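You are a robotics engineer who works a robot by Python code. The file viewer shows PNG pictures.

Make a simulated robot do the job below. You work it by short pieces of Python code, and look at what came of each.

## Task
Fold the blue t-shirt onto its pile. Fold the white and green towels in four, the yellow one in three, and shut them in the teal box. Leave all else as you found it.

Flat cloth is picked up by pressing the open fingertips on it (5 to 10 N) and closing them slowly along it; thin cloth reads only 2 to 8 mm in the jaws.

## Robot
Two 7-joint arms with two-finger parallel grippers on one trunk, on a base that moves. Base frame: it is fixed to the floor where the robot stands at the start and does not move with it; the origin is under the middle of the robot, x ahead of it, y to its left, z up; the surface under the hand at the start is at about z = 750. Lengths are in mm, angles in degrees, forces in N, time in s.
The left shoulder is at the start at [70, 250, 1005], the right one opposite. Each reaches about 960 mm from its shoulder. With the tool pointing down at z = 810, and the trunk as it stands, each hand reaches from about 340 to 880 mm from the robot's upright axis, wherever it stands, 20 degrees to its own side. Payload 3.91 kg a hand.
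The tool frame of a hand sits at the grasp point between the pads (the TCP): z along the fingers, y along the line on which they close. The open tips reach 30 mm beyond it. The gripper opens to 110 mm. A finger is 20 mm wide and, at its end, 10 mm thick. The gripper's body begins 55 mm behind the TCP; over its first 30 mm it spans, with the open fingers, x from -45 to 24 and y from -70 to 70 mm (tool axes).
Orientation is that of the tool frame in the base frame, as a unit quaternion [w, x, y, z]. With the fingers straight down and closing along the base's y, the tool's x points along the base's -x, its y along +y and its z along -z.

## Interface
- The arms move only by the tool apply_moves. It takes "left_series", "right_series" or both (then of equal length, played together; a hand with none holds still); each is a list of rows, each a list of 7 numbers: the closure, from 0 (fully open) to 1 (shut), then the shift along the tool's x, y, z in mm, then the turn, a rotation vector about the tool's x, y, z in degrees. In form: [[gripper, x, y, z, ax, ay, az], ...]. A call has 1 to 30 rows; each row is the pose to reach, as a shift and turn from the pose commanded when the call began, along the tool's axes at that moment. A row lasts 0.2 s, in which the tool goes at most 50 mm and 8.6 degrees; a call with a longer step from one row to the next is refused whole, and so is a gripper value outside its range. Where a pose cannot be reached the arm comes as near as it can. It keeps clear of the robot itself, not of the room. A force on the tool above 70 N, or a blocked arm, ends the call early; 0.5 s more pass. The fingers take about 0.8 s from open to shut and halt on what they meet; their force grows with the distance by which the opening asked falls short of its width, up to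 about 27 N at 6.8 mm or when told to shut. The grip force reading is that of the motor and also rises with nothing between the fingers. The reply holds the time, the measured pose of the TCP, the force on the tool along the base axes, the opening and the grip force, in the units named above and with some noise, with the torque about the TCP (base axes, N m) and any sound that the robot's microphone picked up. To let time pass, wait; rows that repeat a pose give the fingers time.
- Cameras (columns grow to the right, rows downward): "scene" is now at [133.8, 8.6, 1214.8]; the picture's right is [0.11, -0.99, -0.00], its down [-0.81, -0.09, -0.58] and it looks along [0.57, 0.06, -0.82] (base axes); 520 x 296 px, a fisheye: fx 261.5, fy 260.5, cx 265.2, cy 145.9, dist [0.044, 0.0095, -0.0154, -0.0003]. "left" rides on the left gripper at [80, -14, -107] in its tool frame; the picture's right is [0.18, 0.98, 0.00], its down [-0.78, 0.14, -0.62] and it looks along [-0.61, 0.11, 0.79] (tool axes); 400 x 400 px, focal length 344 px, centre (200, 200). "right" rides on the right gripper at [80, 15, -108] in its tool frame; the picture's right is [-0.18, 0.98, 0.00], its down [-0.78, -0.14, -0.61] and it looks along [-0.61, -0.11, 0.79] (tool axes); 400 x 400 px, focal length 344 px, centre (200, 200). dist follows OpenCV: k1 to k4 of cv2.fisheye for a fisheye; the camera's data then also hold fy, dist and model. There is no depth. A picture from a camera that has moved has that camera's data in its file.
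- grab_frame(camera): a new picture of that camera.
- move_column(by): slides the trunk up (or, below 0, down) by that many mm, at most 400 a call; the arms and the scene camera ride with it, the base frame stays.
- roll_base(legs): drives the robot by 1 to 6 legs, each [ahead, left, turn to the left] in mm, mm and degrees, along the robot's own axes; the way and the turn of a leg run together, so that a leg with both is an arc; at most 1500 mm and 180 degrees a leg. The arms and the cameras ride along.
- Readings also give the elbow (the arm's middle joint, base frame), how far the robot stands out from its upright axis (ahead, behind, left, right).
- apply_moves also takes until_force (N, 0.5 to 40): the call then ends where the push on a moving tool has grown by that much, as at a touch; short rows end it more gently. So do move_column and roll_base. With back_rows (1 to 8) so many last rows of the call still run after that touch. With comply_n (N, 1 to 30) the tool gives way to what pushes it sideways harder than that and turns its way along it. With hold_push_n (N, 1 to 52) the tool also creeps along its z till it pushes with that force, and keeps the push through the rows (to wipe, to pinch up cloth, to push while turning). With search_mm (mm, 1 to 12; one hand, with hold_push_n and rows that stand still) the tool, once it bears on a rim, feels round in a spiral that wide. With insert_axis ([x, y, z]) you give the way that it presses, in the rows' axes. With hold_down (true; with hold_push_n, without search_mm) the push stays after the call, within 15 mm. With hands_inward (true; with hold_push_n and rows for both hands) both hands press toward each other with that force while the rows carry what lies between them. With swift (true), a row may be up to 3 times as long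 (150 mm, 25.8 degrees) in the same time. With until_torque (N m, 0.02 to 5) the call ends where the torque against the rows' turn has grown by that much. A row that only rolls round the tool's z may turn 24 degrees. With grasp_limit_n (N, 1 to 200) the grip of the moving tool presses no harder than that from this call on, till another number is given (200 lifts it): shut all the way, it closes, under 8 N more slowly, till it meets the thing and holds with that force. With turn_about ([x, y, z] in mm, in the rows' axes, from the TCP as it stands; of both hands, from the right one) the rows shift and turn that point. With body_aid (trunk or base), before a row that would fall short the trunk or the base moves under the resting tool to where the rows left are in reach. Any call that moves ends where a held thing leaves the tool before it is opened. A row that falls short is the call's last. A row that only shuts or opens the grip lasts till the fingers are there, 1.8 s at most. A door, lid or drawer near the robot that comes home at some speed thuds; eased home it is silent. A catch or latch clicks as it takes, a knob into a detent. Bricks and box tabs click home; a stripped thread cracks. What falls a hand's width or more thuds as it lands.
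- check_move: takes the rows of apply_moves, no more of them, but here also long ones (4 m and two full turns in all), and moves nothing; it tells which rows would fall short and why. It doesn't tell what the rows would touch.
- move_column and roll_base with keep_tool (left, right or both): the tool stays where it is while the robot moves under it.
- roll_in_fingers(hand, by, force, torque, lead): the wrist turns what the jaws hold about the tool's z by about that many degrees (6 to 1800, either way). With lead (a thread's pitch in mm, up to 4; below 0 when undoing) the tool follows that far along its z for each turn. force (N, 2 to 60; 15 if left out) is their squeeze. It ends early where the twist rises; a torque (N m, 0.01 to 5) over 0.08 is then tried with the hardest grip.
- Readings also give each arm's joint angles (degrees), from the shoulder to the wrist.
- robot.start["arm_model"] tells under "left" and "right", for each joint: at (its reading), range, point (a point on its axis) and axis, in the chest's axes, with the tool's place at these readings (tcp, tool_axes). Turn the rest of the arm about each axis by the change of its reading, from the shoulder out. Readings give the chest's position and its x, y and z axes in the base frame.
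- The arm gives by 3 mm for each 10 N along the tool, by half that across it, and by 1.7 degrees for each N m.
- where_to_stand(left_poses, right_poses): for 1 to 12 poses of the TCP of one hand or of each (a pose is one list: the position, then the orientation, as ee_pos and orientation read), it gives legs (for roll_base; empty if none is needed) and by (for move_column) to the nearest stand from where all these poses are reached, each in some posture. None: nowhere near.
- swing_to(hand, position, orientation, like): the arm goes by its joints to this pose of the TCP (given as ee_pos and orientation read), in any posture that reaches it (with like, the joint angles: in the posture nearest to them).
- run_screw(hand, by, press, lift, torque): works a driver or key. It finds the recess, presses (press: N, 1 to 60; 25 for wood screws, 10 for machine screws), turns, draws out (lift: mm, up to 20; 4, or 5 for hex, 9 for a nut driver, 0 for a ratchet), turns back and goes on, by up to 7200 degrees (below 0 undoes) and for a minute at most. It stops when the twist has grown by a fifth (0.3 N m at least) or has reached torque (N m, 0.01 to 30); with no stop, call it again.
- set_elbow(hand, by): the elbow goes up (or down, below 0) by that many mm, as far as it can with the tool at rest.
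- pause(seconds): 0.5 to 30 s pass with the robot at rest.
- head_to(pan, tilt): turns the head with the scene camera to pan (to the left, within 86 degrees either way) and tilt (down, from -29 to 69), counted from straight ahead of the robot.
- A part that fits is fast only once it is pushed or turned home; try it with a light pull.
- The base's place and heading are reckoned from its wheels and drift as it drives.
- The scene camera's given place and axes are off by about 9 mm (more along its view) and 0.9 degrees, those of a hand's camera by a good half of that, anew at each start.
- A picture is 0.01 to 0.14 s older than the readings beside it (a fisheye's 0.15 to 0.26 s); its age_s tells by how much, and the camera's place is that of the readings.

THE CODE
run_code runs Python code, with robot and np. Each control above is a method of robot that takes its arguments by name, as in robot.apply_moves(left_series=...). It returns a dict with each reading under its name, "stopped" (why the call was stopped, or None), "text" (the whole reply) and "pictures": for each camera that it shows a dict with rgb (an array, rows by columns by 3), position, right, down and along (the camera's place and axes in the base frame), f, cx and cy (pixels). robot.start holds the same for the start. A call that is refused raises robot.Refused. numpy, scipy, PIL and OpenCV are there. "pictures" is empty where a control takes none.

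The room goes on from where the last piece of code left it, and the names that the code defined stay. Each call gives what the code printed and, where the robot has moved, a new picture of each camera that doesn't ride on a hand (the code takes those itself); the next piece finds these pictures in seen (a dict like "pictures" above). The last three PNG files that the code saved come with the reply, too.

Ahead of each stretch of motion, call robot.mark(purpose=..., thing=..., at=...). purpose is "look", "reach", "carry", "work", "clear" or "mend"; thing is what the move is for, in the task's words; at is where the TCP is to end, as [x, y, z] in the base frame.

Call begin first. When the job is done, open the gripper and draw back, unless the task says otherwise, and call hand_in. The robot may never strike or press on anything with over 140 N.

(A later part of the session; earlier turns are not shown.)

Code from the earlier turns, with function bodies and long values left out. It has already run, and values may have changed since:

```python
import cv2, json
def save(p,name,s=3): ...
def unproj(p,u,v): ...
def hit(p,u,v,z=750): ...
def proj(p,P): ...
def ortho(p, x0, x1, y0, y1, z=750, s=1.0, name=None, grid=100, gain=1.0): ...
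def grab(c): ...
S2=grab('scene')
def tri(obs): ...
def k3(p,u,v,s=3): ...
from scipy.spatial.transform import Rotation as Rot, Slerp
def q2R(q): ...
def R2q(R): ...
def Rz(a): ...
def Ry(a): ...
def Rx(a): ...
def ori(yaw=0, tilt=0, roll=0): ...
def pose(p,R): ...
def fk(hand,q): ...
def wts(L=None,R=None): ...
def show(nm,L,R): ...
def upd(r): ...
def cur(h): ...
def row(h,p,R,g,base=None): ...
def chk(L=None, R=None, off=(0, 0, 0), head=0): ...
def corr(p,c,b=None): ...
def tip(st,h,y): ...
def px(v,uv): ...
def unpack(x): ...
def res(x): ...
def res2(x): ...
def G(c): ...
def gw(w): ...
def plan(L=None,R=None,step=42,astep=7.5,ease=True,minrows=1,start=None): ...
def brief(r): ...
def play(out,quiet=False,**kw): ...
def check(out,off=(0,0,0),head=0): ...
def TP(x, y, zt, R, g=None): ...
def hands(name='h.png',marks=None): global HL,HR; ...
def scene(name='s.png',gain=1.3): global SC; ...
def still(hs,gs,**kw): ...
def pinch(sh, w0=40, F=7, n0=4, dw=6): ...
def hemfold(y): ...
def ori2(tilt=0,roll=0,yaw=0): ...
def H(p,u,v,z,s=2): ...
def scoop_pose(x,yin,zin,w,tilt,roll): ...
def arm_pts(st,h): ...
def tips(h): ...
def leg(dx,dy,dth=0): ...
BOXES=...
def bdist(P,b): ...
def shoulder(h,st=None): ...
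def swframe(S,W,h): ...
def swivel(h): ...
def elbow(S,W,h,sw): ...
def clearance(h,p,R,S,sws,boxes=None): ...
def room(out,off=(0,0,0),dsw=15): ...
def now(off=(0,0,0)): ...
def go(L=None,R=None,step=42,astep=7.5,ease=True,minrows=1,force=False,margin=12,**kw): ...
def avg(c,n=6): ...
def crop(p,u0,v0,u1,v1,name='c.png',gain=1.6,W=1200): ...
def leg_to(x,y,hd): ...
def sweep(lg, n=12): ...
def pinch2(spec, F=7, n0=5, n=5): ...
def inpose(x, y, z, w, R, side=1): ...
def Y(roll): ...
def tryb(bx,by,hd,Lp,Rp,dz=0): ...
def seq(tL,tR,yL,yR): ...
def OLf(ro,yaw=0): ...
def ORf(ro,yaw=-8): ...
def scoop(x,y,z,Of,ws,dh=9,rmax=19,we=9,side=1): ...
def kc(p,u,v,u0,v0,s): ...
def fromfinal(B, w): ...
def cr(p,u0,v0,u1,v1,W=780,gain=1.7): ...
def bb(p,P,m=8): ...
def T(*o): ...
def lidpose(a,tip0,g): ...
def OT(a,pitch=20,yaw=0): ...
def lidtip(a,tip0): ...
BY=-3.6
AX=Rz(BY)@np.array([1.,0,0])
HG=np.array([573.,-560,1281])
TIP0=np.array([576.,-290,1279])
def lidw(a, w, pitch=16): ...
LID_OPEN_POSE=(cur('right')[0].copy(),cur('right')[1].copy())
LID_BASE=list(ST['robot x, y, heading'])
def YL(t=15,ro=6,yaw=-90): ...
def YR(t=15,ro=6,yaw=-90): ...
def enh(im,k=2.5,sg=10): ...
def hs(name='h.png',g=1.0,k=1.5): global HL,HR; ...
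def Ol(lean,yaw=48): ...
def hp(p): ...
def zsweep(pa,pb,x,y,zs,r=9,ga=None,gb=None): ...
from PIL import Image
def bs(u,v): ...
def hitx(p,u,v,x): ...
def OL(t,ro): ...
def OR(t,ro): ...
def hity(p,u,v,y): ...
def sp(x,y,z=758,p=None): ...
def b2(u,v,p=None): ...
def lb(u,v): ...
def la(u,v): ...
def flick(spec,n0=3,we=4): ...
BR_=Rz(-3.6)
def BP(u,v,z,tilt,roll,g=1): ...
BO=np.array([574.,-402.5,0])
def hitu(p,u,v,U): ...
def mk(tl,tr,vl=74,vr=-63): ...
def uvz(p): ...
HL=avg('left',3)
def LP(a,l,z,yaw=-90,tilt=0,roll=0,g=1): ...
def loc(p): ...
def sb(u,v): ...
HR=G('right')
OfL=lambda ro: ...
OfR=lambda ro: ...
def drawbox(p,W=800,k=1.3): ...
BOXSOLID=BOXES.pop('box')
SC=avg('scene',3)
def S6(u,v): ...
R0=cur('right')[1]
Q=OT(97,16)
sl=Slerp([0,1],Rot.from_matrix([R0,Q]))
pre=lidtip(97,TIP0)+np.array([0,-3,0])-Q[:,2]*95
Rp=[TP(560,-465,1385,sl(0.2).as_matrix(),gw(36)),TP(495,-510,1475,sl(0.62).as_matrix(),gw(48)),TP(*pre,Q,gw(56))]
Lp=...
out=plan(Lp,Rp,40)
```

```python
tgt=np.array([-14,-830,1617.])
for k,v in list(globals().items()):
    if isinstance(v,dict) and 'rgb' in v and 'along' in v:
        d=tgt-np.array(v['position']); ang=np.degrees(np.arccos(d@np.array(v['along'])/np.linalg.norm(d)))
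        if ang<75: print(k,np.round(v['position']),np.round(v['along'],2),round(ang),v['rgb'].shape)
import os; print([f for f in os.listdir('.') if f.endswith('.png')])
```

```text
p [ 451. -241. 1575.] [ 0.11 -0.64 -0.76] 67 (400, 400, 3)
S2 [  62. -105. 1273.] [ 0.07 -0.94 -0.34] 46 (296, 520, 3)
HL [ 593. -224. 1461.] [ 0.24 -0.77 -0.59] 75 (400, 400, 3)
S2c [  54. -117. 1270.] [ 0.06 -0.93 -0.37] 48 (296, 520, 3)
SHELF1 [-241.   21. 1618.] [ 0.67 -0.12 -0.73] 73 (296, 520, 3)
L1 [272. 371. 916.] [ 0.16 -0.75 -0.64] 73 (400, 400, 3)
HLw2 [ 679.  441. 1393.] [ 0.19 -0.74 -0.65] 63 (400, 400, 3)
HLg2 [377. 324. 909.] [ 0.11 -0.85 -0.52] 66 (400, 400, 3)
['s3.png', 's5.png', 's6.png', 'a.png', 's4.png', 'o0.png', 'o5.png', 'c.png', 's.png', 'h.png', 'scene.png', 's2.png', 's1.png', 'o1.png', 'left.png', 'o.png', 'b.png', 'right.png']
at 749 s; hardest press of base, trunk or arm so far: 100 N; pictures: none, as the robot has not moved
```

```python
im=np.ascontiguousarray(cr(S2,0,0,520,296,1560,1.3))
for P,c in [((-14,-830,1330),(255,0,0)),((-14,-830,1400),(255,255,0)),((-14,-830,1450),(0,255,0)),((120,-822,1170),(0,0,255)),((-14,-1100,1500),(255,0,255))]:
    q=proj(S2,np.array([P],float))[0]; print(P,q); cv2.circle(im,(int(q[0]*3),int(q[1]*3)),6,c,-1)
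Image.fromarray(im).save('s.png')
```

```text
(-14, -830, 1330) [313.08  34.38]
(-14, -830, 1400) [313.53   8.86]
(-14, -830, 1450) [313.69  -9.09]
(120, -822, 1170) [262.71  91.69]
(-14, -1100, 1500) [305.91  -5.24]
at 749 s; hardest press of base, trunk or arm so far: 100 N; pictures: s.png
```

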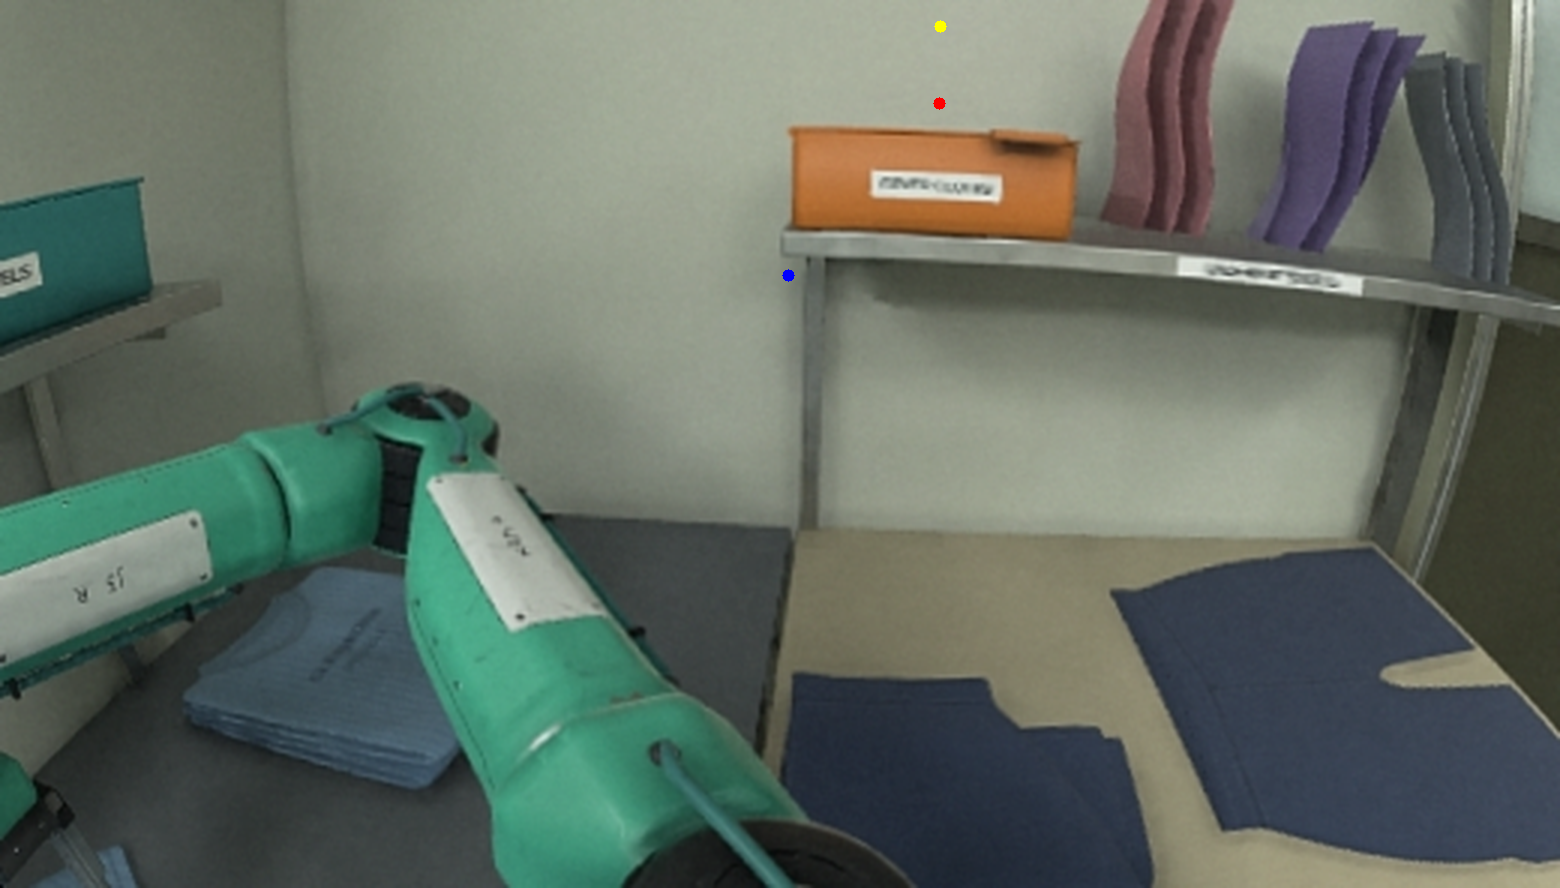

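```python
pre=lidtip(97,TIP0)+np.array([0,-3,0])-Q[:,2]*75
Rp=[TP(560,-465,1385,sl(0.2).as_matrix(),gw(36)),TP(500,-510,1475,sl(0.62).as_matrix(),gw(48)),TP(*pre,Q,gw(56))]
robot.mark(purpose='reach',thing='lid of the teal box',at=[float(x) for x in Rp[-1][0].round()])
r=go(Lp,Rp,step=40)
print(tips('right'))
hs(); SC=avg('scene',3); Image.fromarray(enh(cr(SC,280,0,440,130,1280,1.1),1.2)).save('s.png')
```

```text
t=752.1 stop=None
 left p=[489.2, -41.6, 1414.6] F=[-1.2, 0.1, -0.1] w=107.8 gf=0.1 q=[107, 64, -91, 132, 84, -77, -13] elb=[351, 373, 1545]
 right p=[455.8, -586.8, 1577.1] F=[0.4, 0.7, 0.3] w=54.5 gf=0.0 q=[126, 70, -106, 126, -132, 49, -108] elb=[-26, -792, 1575]
 chest [-47.5, -142.5, 1491.0] base [-55.4, -138.2, -15.3]
 left joints allow a turn about the tool's z of: [160.0, -180.0] | right joints allow a turn about the tool's z of: [290.0, -80.0] | hardest press of base, trunk or arm so far: 100 N | stops so far: 1
[ 483.65 -588.59 1569.21]
at 752 s; hardest press of base, trunk or arm so far: 100 N; pictures: scene, h.png, s.png
```

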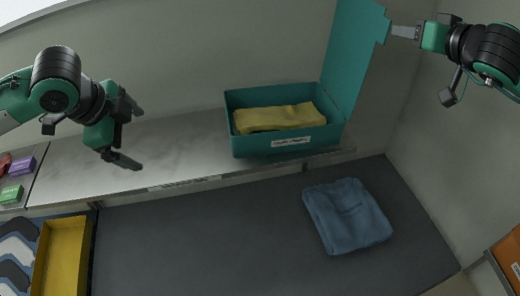

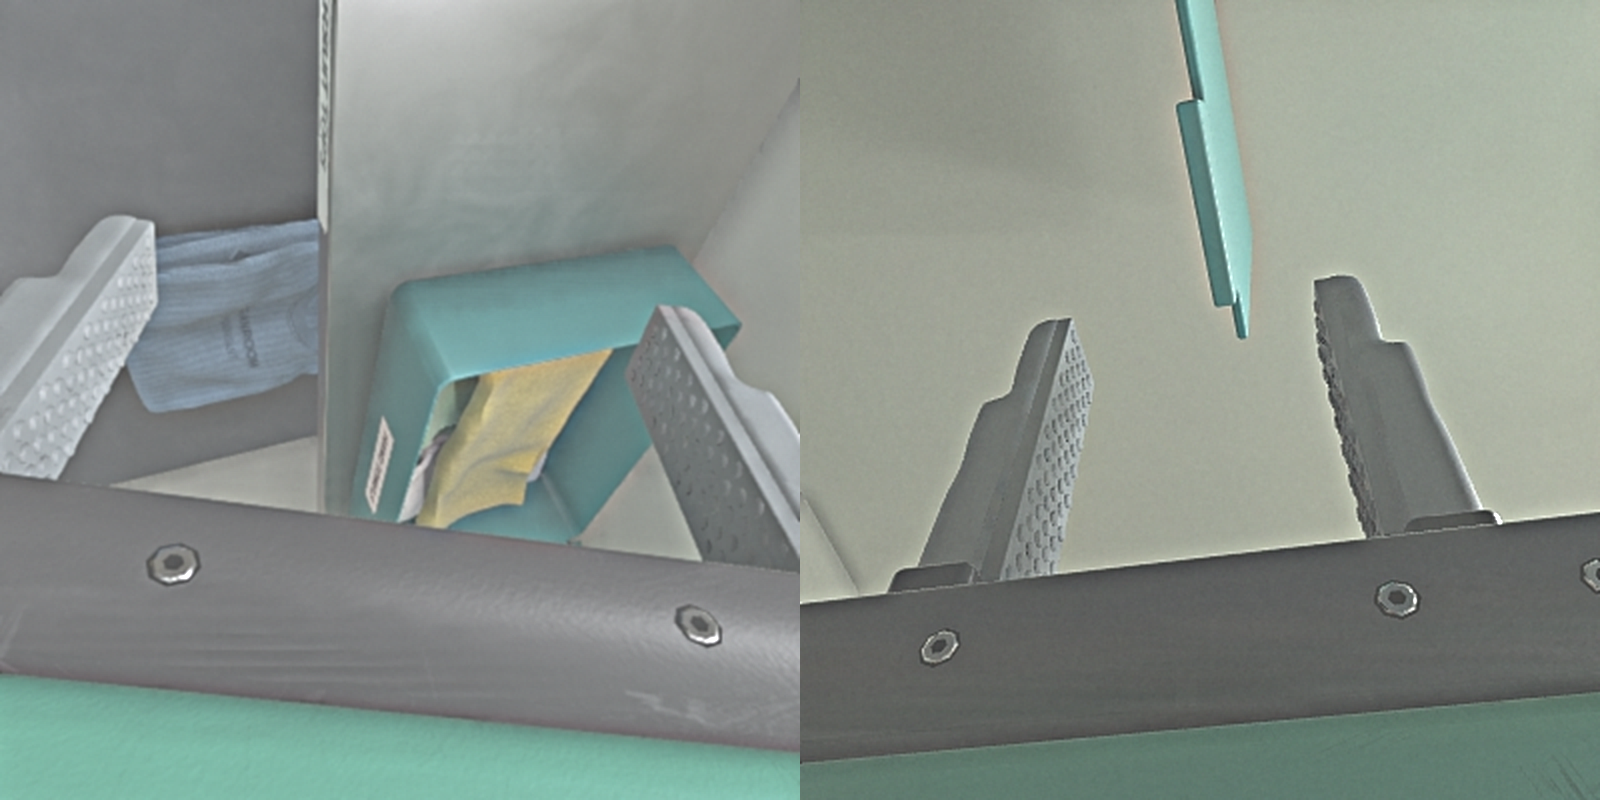

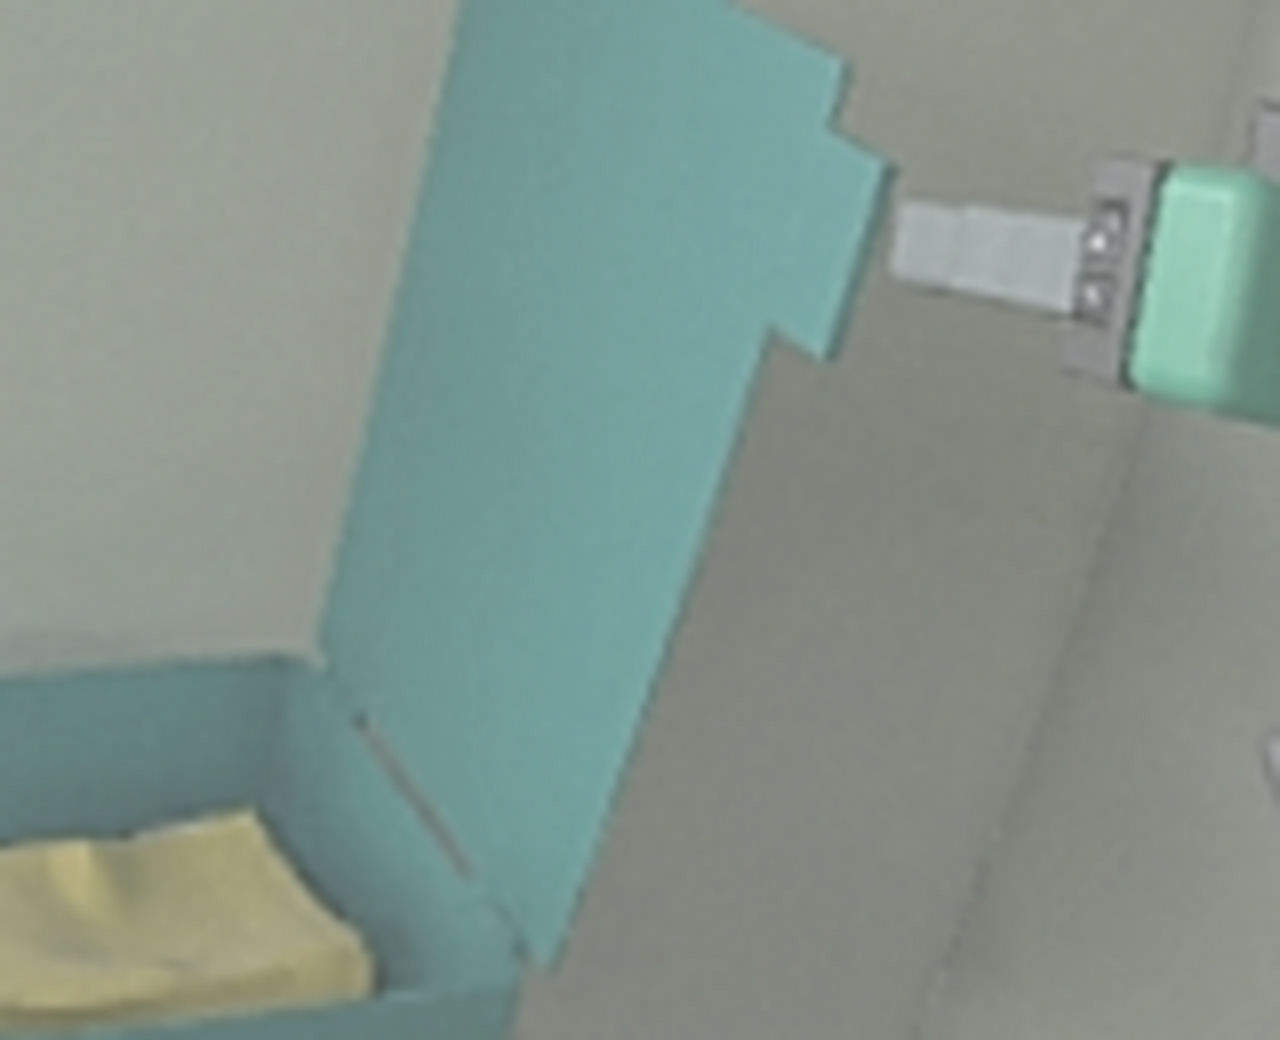

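```python
def S8(u,v): return (SC,280+u/8,v/8)
def R2(u,v): return (HR,(u-800)/2,v/2)
pts={}
for n,a,b in [('tab low outer',S8(830,360),R2(1184,103)),('tab up outer',S8(890,165),R2(1222,305)),('tab low inner',S8(773,325),R2(1195,99)),('tab up inner',S8(832,128),R2(1236,291)),('lid top',S8(847,62),R2(1242,337))]:
    q,e=T(a,b); pts[n]=q; print(n,q,uvz(q),e)
for U in (-5,-10): print('lid bottom corner',uvz(hitu(*S8(550,968),U)))
print('TIP0',uvz(TIP0),'HG',uvz(HG),'97',uvz(lidtip(97,TIP0)))
# right camera only, with the tab's outer edge at u=-33
for U in (-28,-35):
    print(U,uvz(hitu(*R2(1184,103),U)),uvz(hitu(*R2(1222,305),U)))
```

```text
tab low outer [ 542.4 -587.3 1517.9] [ -20. -186. 1518.] [0.3, 0.3]
tab up outer [ 541.9 -592.3 1576.8] [ -20. -191. 1577.] [1.0, 1.0]
tab low inner [ 571.1 -588.1 1516.7] [   9. -185. 1517.] [0.4, 0.4]
tab up inner [ 566.8 -590.7 1579.2] [   5. -188. 1579.] [1.2, 1.2]
lid top [ 570.4 -593.9 1597.4] [   8. -191. 1597.] [0.8, 0.8]
lid bottom corner [  -5. -153. 1291.]
lid bottom corner [ -10. -149. 1295.]
TIP0 [  -5.  112. 1279.] HG [   9. -157. 1281.] 97 [  -5. -188. 1549.]
-28 [ -28. -186. 1518.] [ -28. -191. 1576.]
-35 [ -35. -185. 1519.] [ -35. -190. 1574.]
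at 752 s; hardest press of base, trunk or arm so far: 100 N; pictures: none, as the robot has not moved
```

```python
HG=BO+BR_@np.array([9,-160,1283.]); TIP0=BO+BR_@np.array([-4,106,1281.])
print(HG,TIP0,lidtip(96.5,TIP0),uvz(lidtip(96.5,TIP0)))
for k in ['lid0','lid1','lid2','lid3','tab','box']: BOXES.pop(k,None)
Q=OT(96.5,16); p1=lidtip(96.5,TIP0)
Rp=[TP(*(p1-Q[:,2]*25),Q,gw(44)),TP(*p1,Q,gw(24))]
robot.mark(purpose='reach',thing='lid of the teal box',at=[float(x) for x in Rp[-1][0].round()])
r=go(None,Rp,step=22)
print(tips('right'),uvz(tips('right')))
hs(); SC=avg('scene',3); Image.fromarray(enh(cr(SC,280,0,440,130,1280,1.1),1.2)).save('s.png')
```

```text
[ 572.94 -562.75 1283.  ] [ 576.66 -296.46 1281.  ] [ 558.2  -590.   1547.52] [  -4. -188. 1548.]
t=753.5 stop=None
 left p=[489.1, -41.3, 1414.7] F=[-1.1, 0.5, -0.1] w=107.8 gf=0.0 q=[107, 64, -91, 132, 85, -77, -13] elb=[351, 373, 1545]
 right p=[530.9, -587.6, 1555.7] F=[0.2, 0.9, 0.5] w=23.5 gf=0.1 q=[120, 62, -107, 115, -138, 44, -104] elb=[35, -780, 1588]
 chest [-46.6, -142.4, 1490.1] base [-55.4, -138.2, -15.3]
 right joints allow a turn about the tool's z of: [350.0, -90.0] | hardest press of base, trunk or arm so far: 100 N | stops so far: 1
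[ 558.77 -589.31 1547.87] [  -3. -187. 1548.]
at 753 s; hardest press of base, trunk or arm so far: 100 N; pictures: scene, h.png, s.png
```

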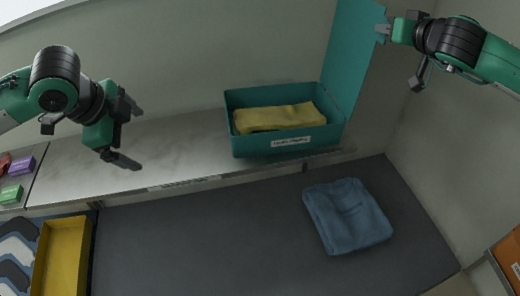

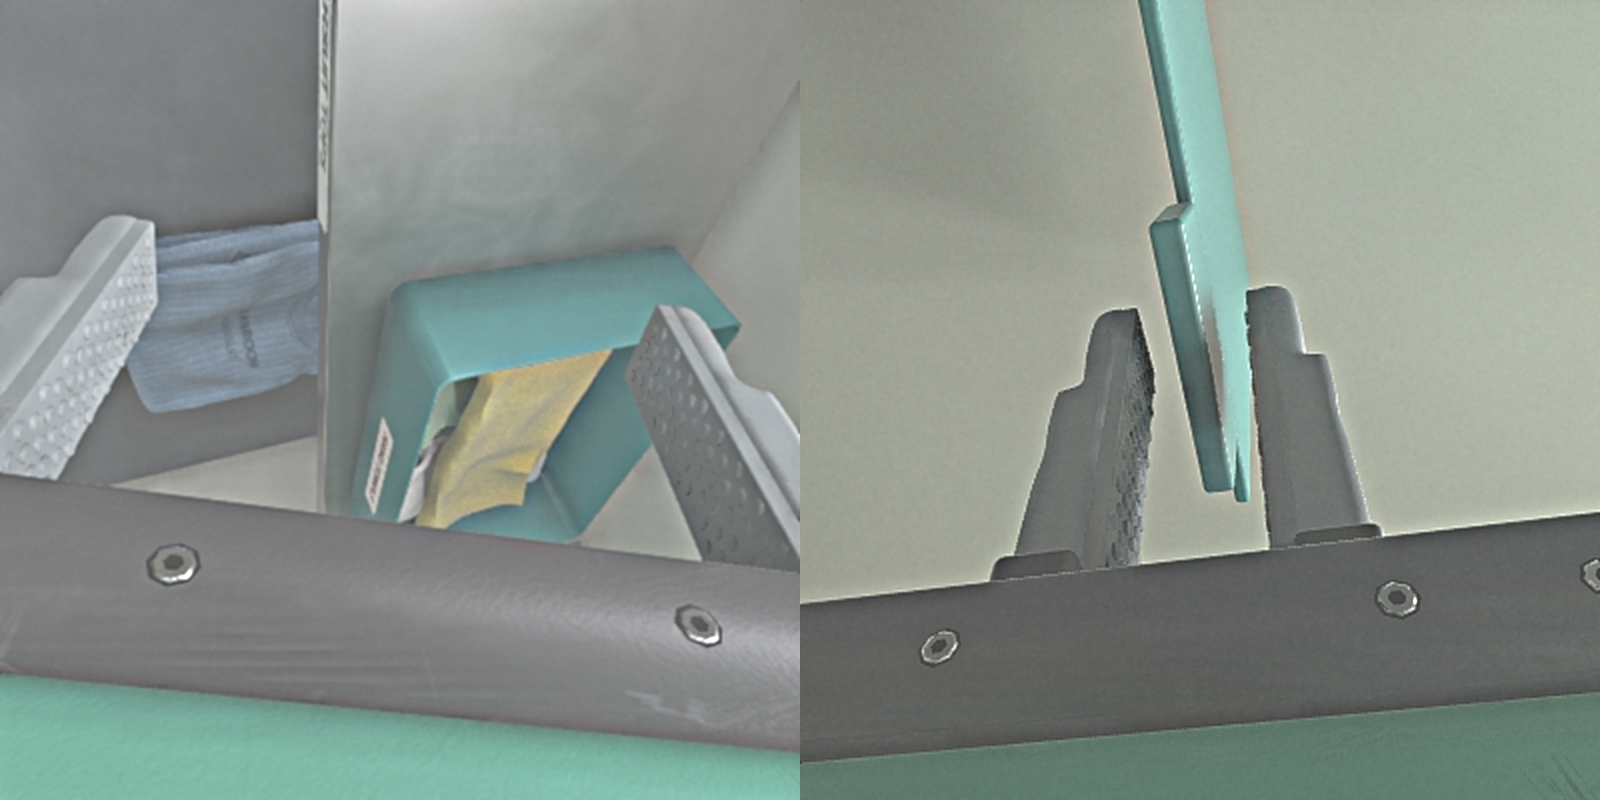

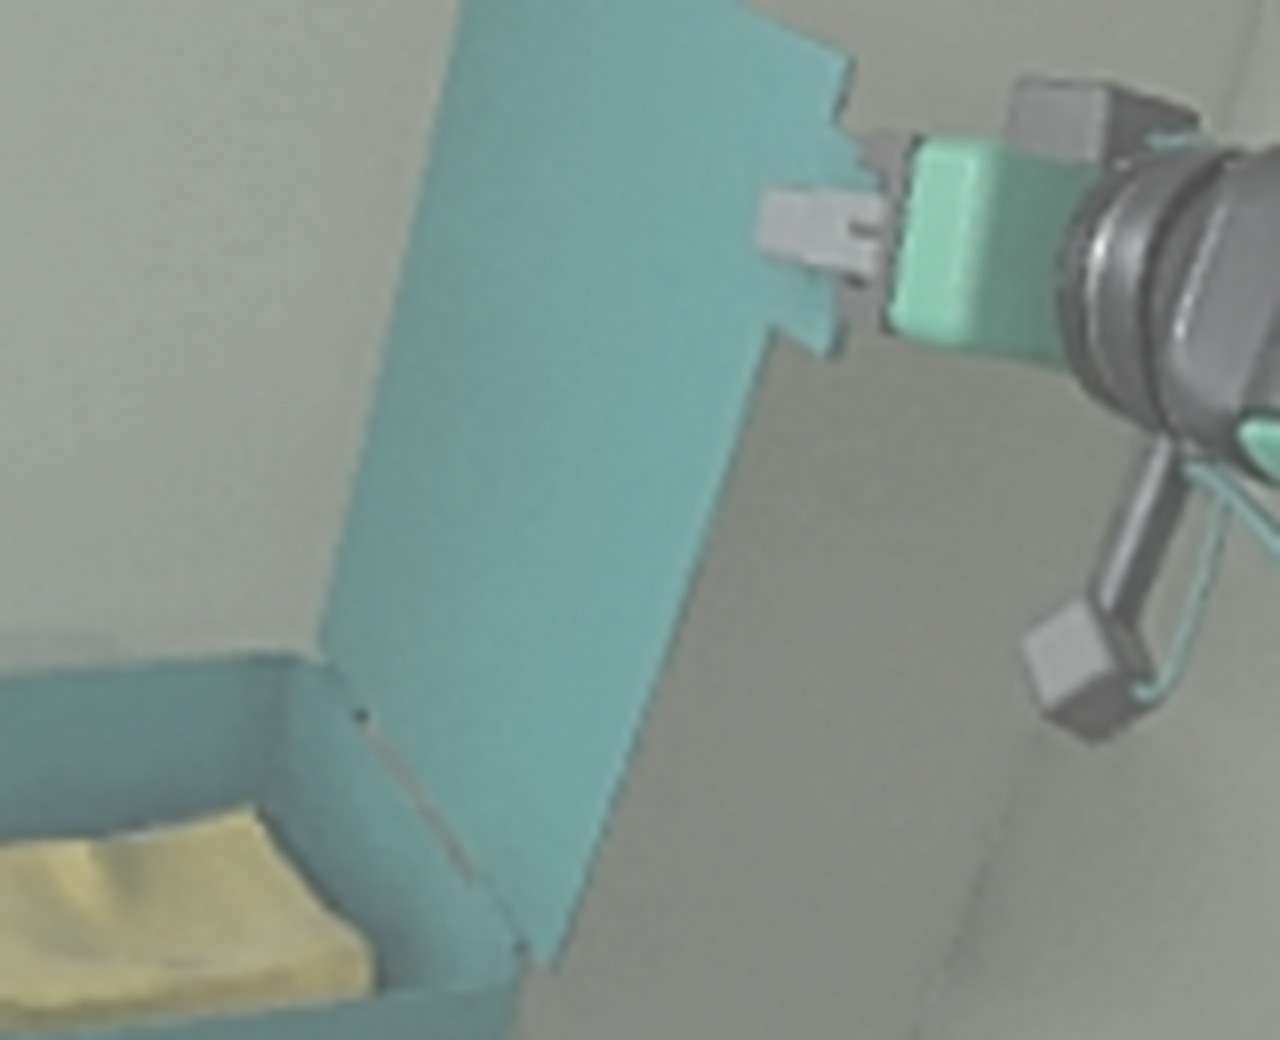

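```python
Ho=dict(HR); Ho['position']=np.array(HR['position'])-np.array([530.9-455.8,-587.6+586.8,1555.7-1577.1])
for n,a,b in [('low outer',(1186,103),(1166,223)),('up outer',(1222,305),(1217,490)),('low inner',(1192,99),(1182,203)),('lid top',(1242,337),(1242,500))]:
    q,e=T((Ho,(a[0]-800)/2,a[1]/2),R2(*b)); print(n,uvz(q),e)
def arcpose(a,w=22): return TP(*lidtip(a,TIP0),OT(a,26-10*min(a,90)/90),gw(w))
A=[95,92,87.5,82,76,70,64,58,52,46,40,34,28.5,23.5,19,15,11.5,8.5,6]
out={'right':[arcpose(a) for a in A]}
print(check(out),room(out))
```

```text
low outer [ -21. -185. 1519.] [0.4, 0.4]
up outer [ -25. -190. 1577.] [0.2, 0.2]
low inner [  -1. -184. 1518.] [1.0, 1.0]
lid top [   3. -190. 1597.] [0.1, 0.1]
every row is in reach {'right': (115, 'hand/shelf', 18)}
at 753 s; hardest press of base, trunk or arm so far: 100 N; pictures: scene
```

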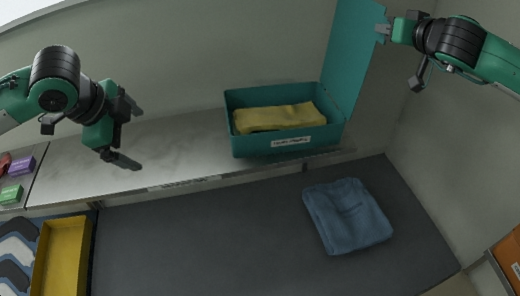

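```python
A=[95,92,87.5,82,76,70,64,58,52,46,40,34,28.5,23.5,19,15,11.5,8.5,6,4,2.5,1.3,0.4,-0.3]
out={'right':[arcpose(a) for a in A]}
robot.mark(purpose='work',thing='lid of the teal box',at=[float(x) for x in out['right'][-1][0].round()])
r=play(out)
print(tips('right'),uvz(tips('right')))
hs(); SC=avg('scene',3); Image.fromarray(enh(cr(SC,200,40,400,190,1400,1.1),1.2)).save('s.png')
```

```text
t=759.6 stop=None
 left p=[489.4, -40.2, 1414.6] F=[-1.1, 0.0, -0.4] w=107.8 gf=0.1 q=[107, 64, -91, 132, 85, -77, -13] elb=[351, 373, 1545]
 right p=[548.7, -295.1, 1291.1] F=[0.5, 0.8, 0.4] w=20.9 gf=0.2 q=[113, 8, -134, 114, -158, 66, -141] elb=[297, -542, 1634]
 chest [-45.8, -140.7, 1490.1] base [-55.4, -138.2, -15.3]
 right joints allow a turn about the tool's z of: [340.0, -50.0] | heard: click | hardest press of base, trunk or arm so far: 100 N | stops so far: 1
[ 574.66 -296.56 1278.25] [  -6.  106. 1278.]
at 760 s; hardest press of base, trunk or arm so far: 100 N; pictures: scene, h.png, s.png
```

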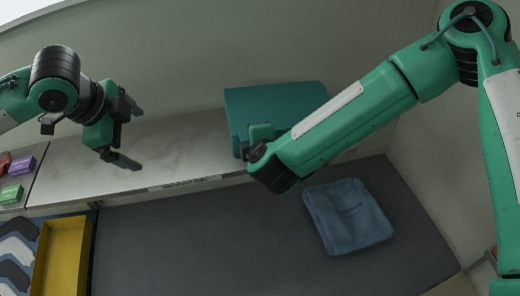

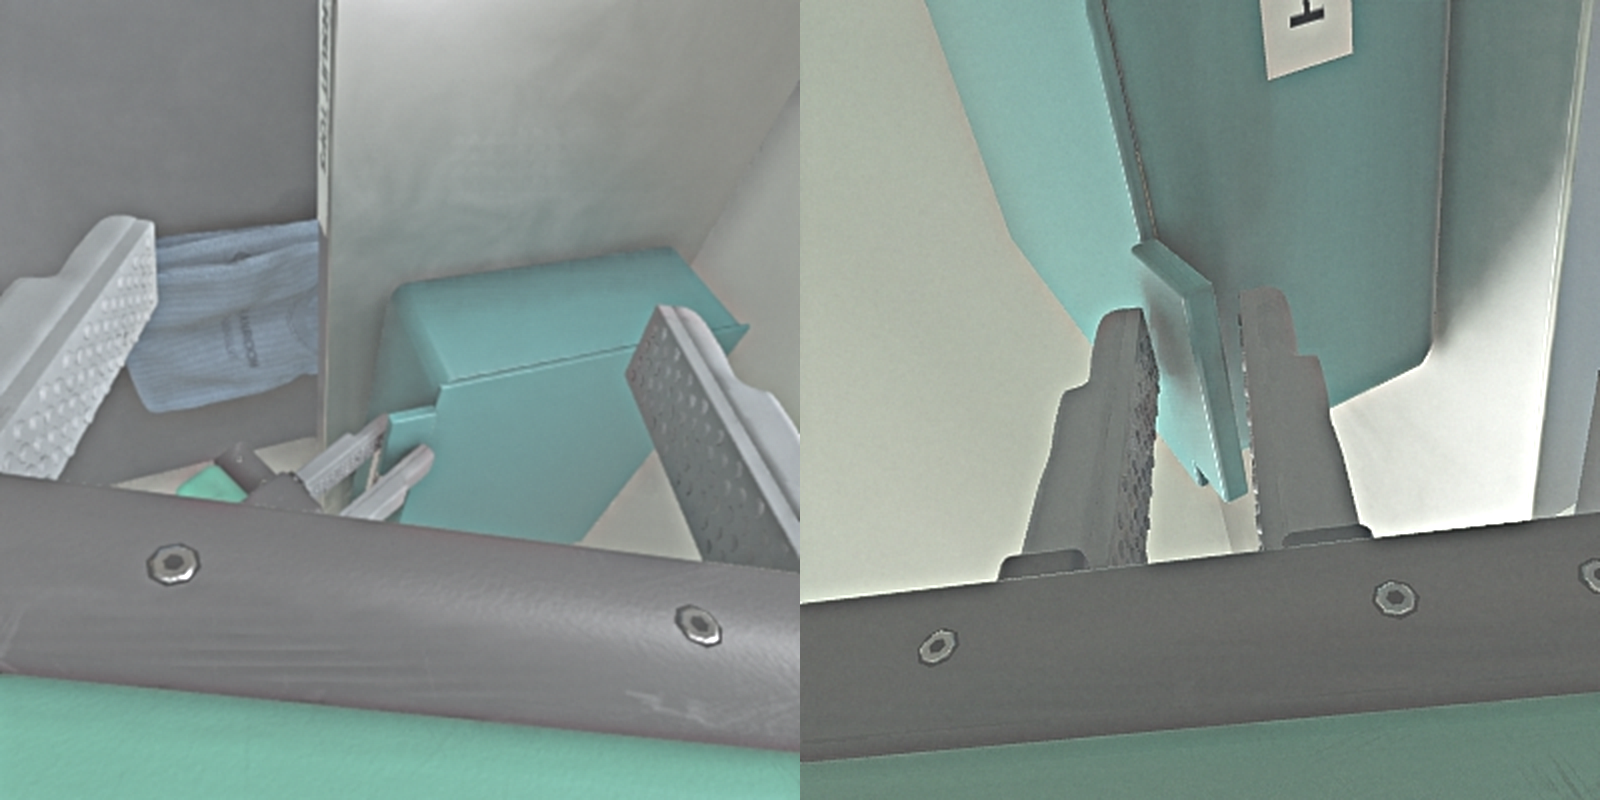

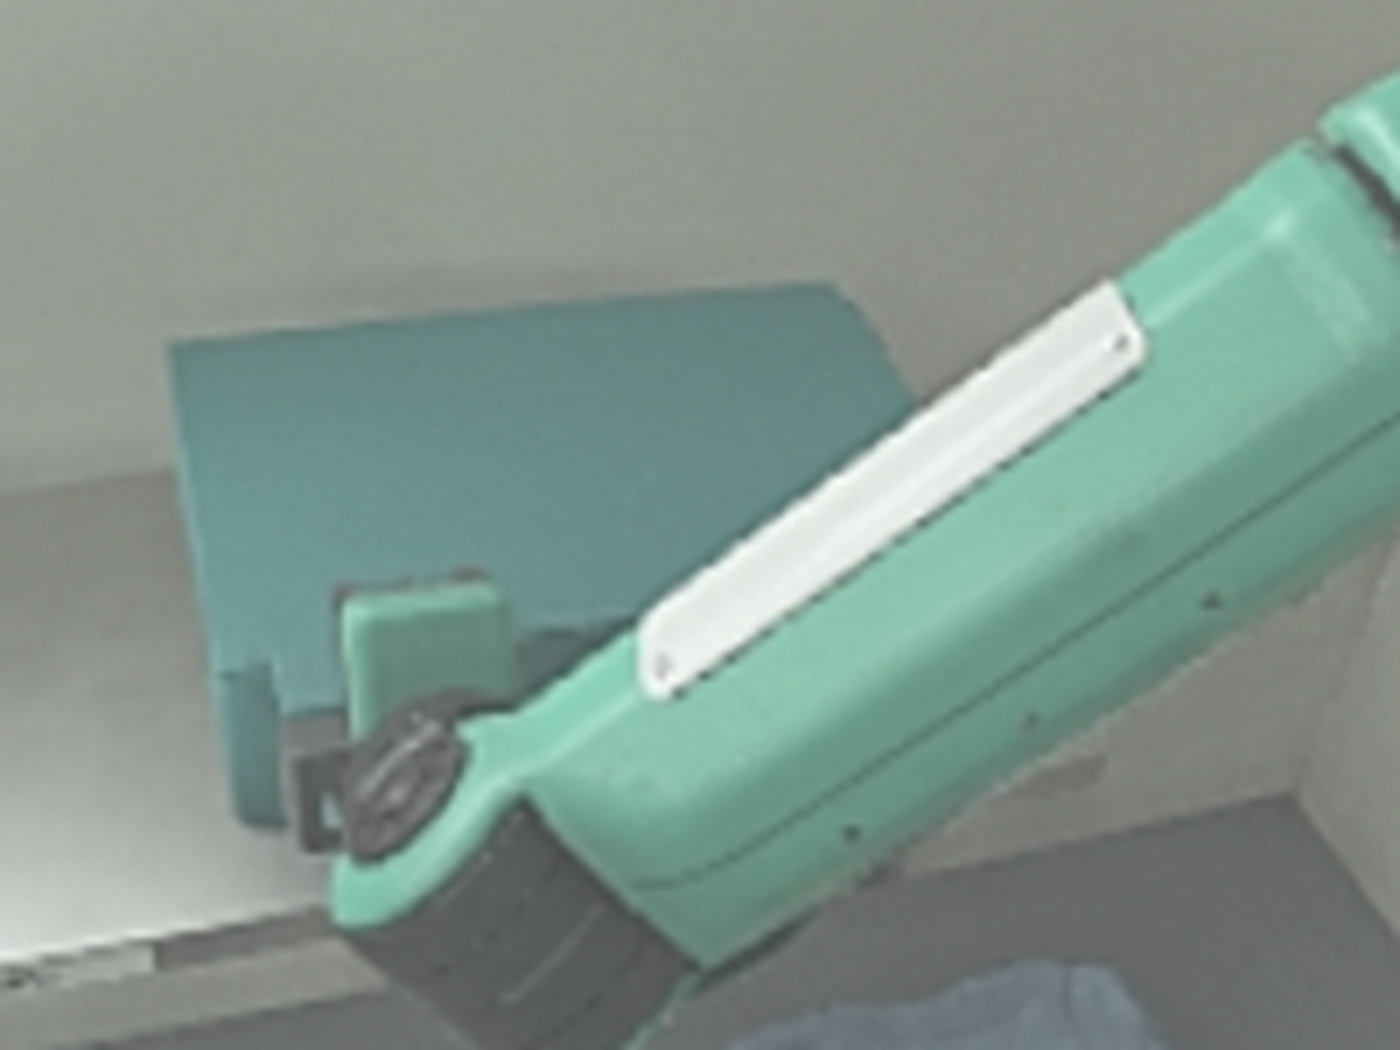

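```python
p,Rr=cur('right'); t0=tips('right')
Rp=[TP(*(t0-Rr[:,2]*18),Rr,gw(42)),TP(*(t0-Rr[:,2]*60+np.array([0,-8,0])),Rr,gw(80)),TP(470,-350,1340,Rr,0.0)]
robot.mark(purpose='clear',thing='lid of the teal box',at=[float(x) for x in Rp[-1][0].round()])
r=go(None,Rp,step=30)
hs(); SC=avg('scene',3); Image.fromarray(enh(cr(SC,0,0,520,296,1560,1.1),1.2)).save('s.png')
```

```text
t=761.3 stop=None
 left p=[489.0, -40.7, 1414.2] F=[-1.4, 0.1, 0.0] w=107.8 gf=0.1 q=[107, 64, -91, 132, 84, -77, -13] elb=[351, 373, 1545]
 right p=[443.2, -348.6, 1353.6] F=[0.3, 0.8, 0.6] w=109.7 gf=0.1 q=[124, 20, -135, 136, -157, 72, -140] elb=[228, -604, 1694]
 chest [-46.6, -141.2, 1490.3] base [-55.4, -138.2, -15.3]
 right joints allow a turn about the tool's z of: [360.0, -50.0] | hardest press of base, trunk or arm so far: 100 N | stops so far: 1
at 761 s; hardest press of base, trunk or arm so far: 100 N; pictures: scene, h.png, s.png
```

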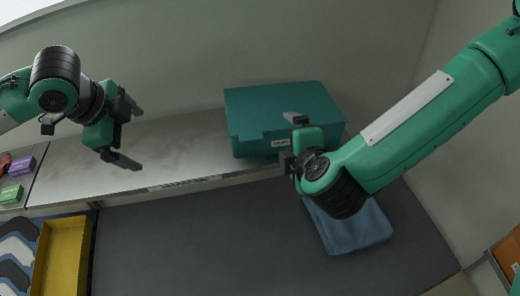

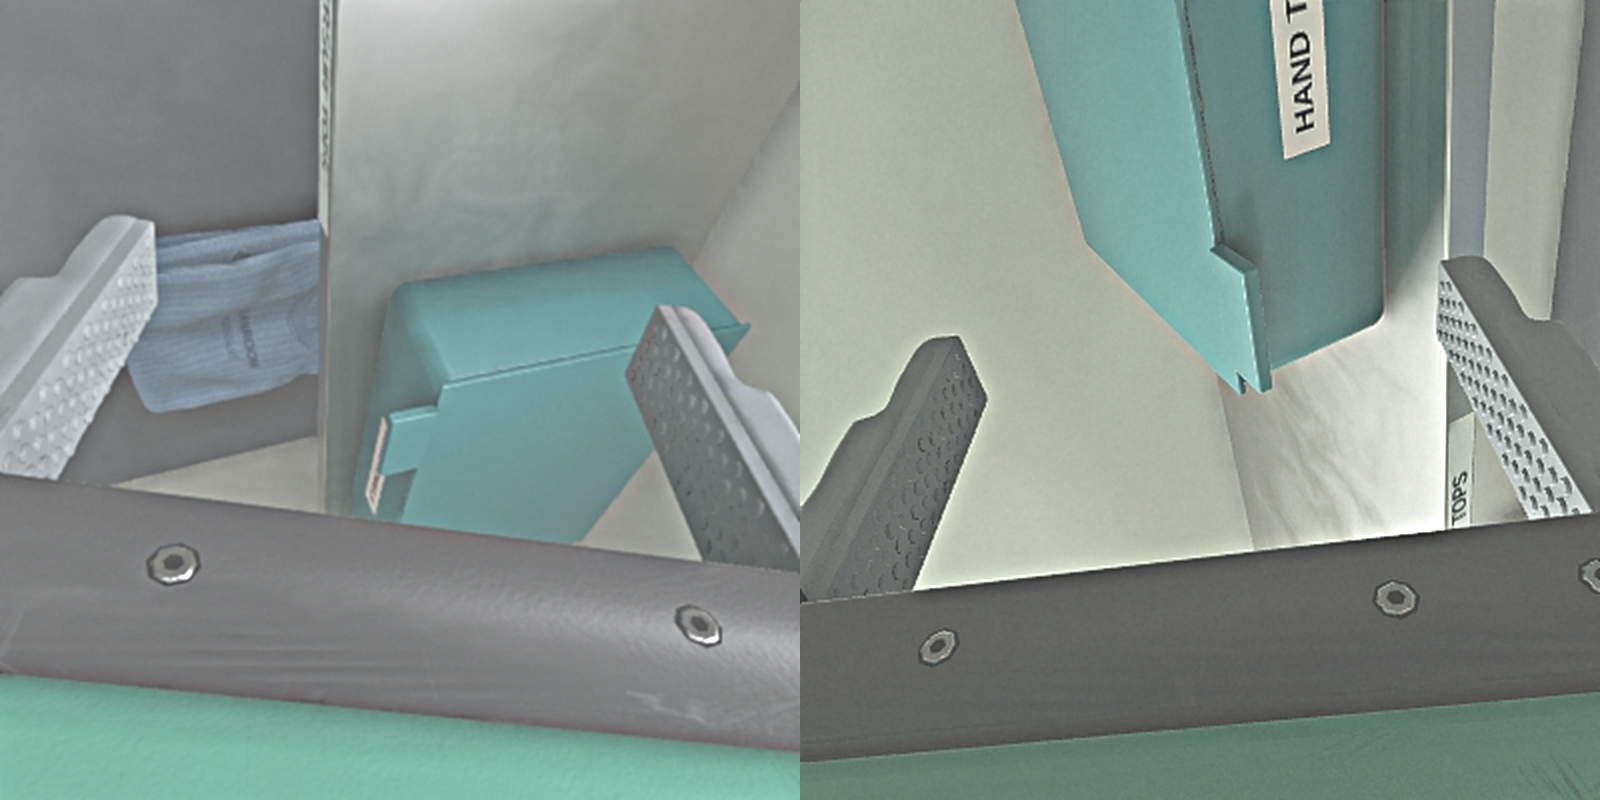

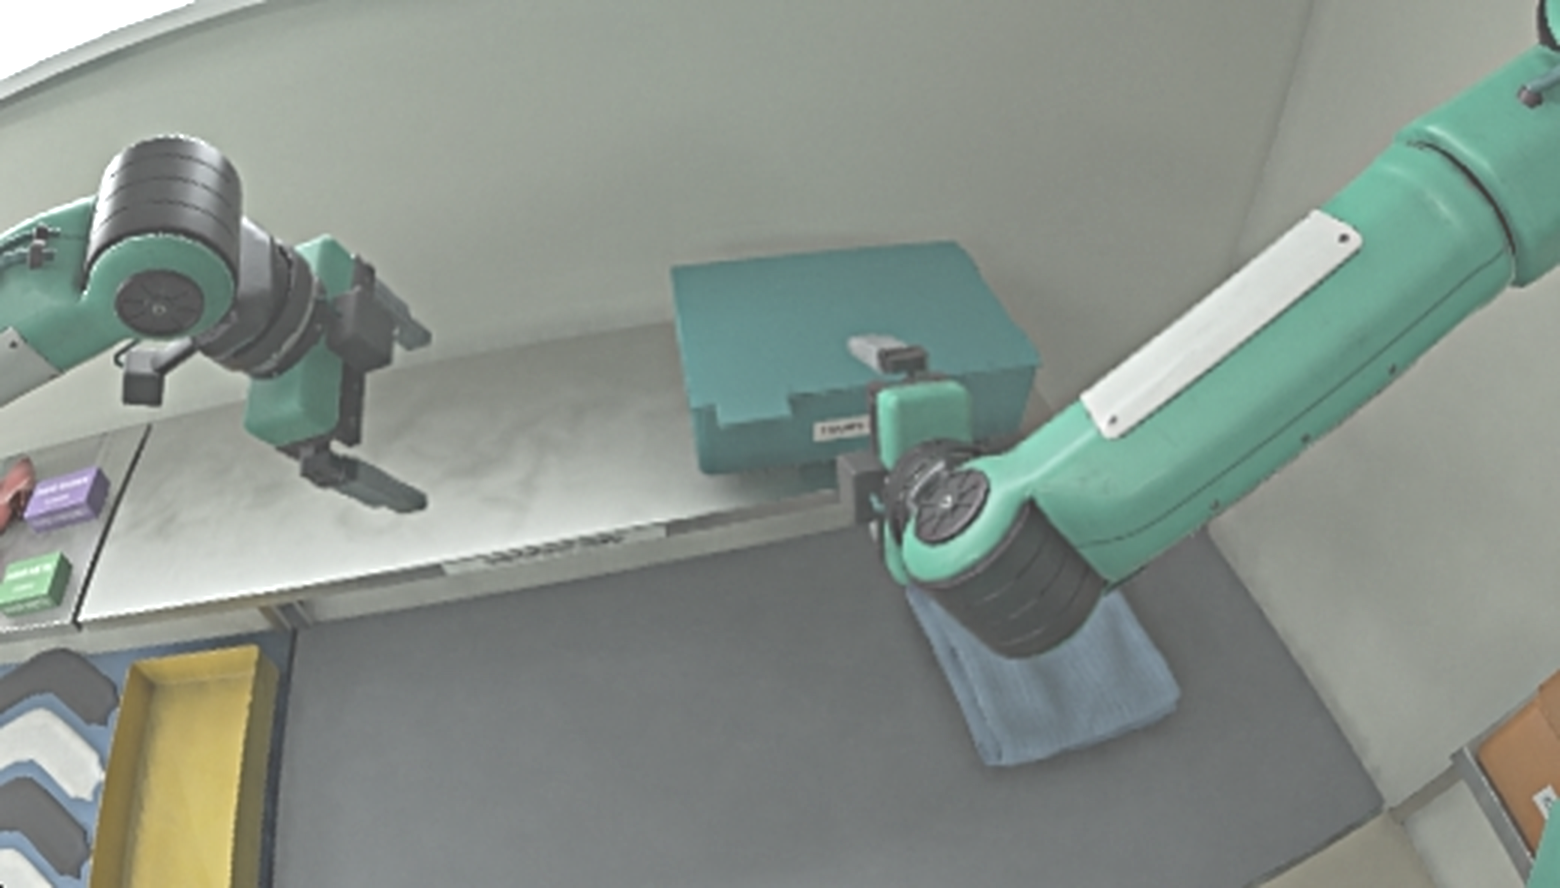

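Request:
hand_in()

```text
Handed in.
```

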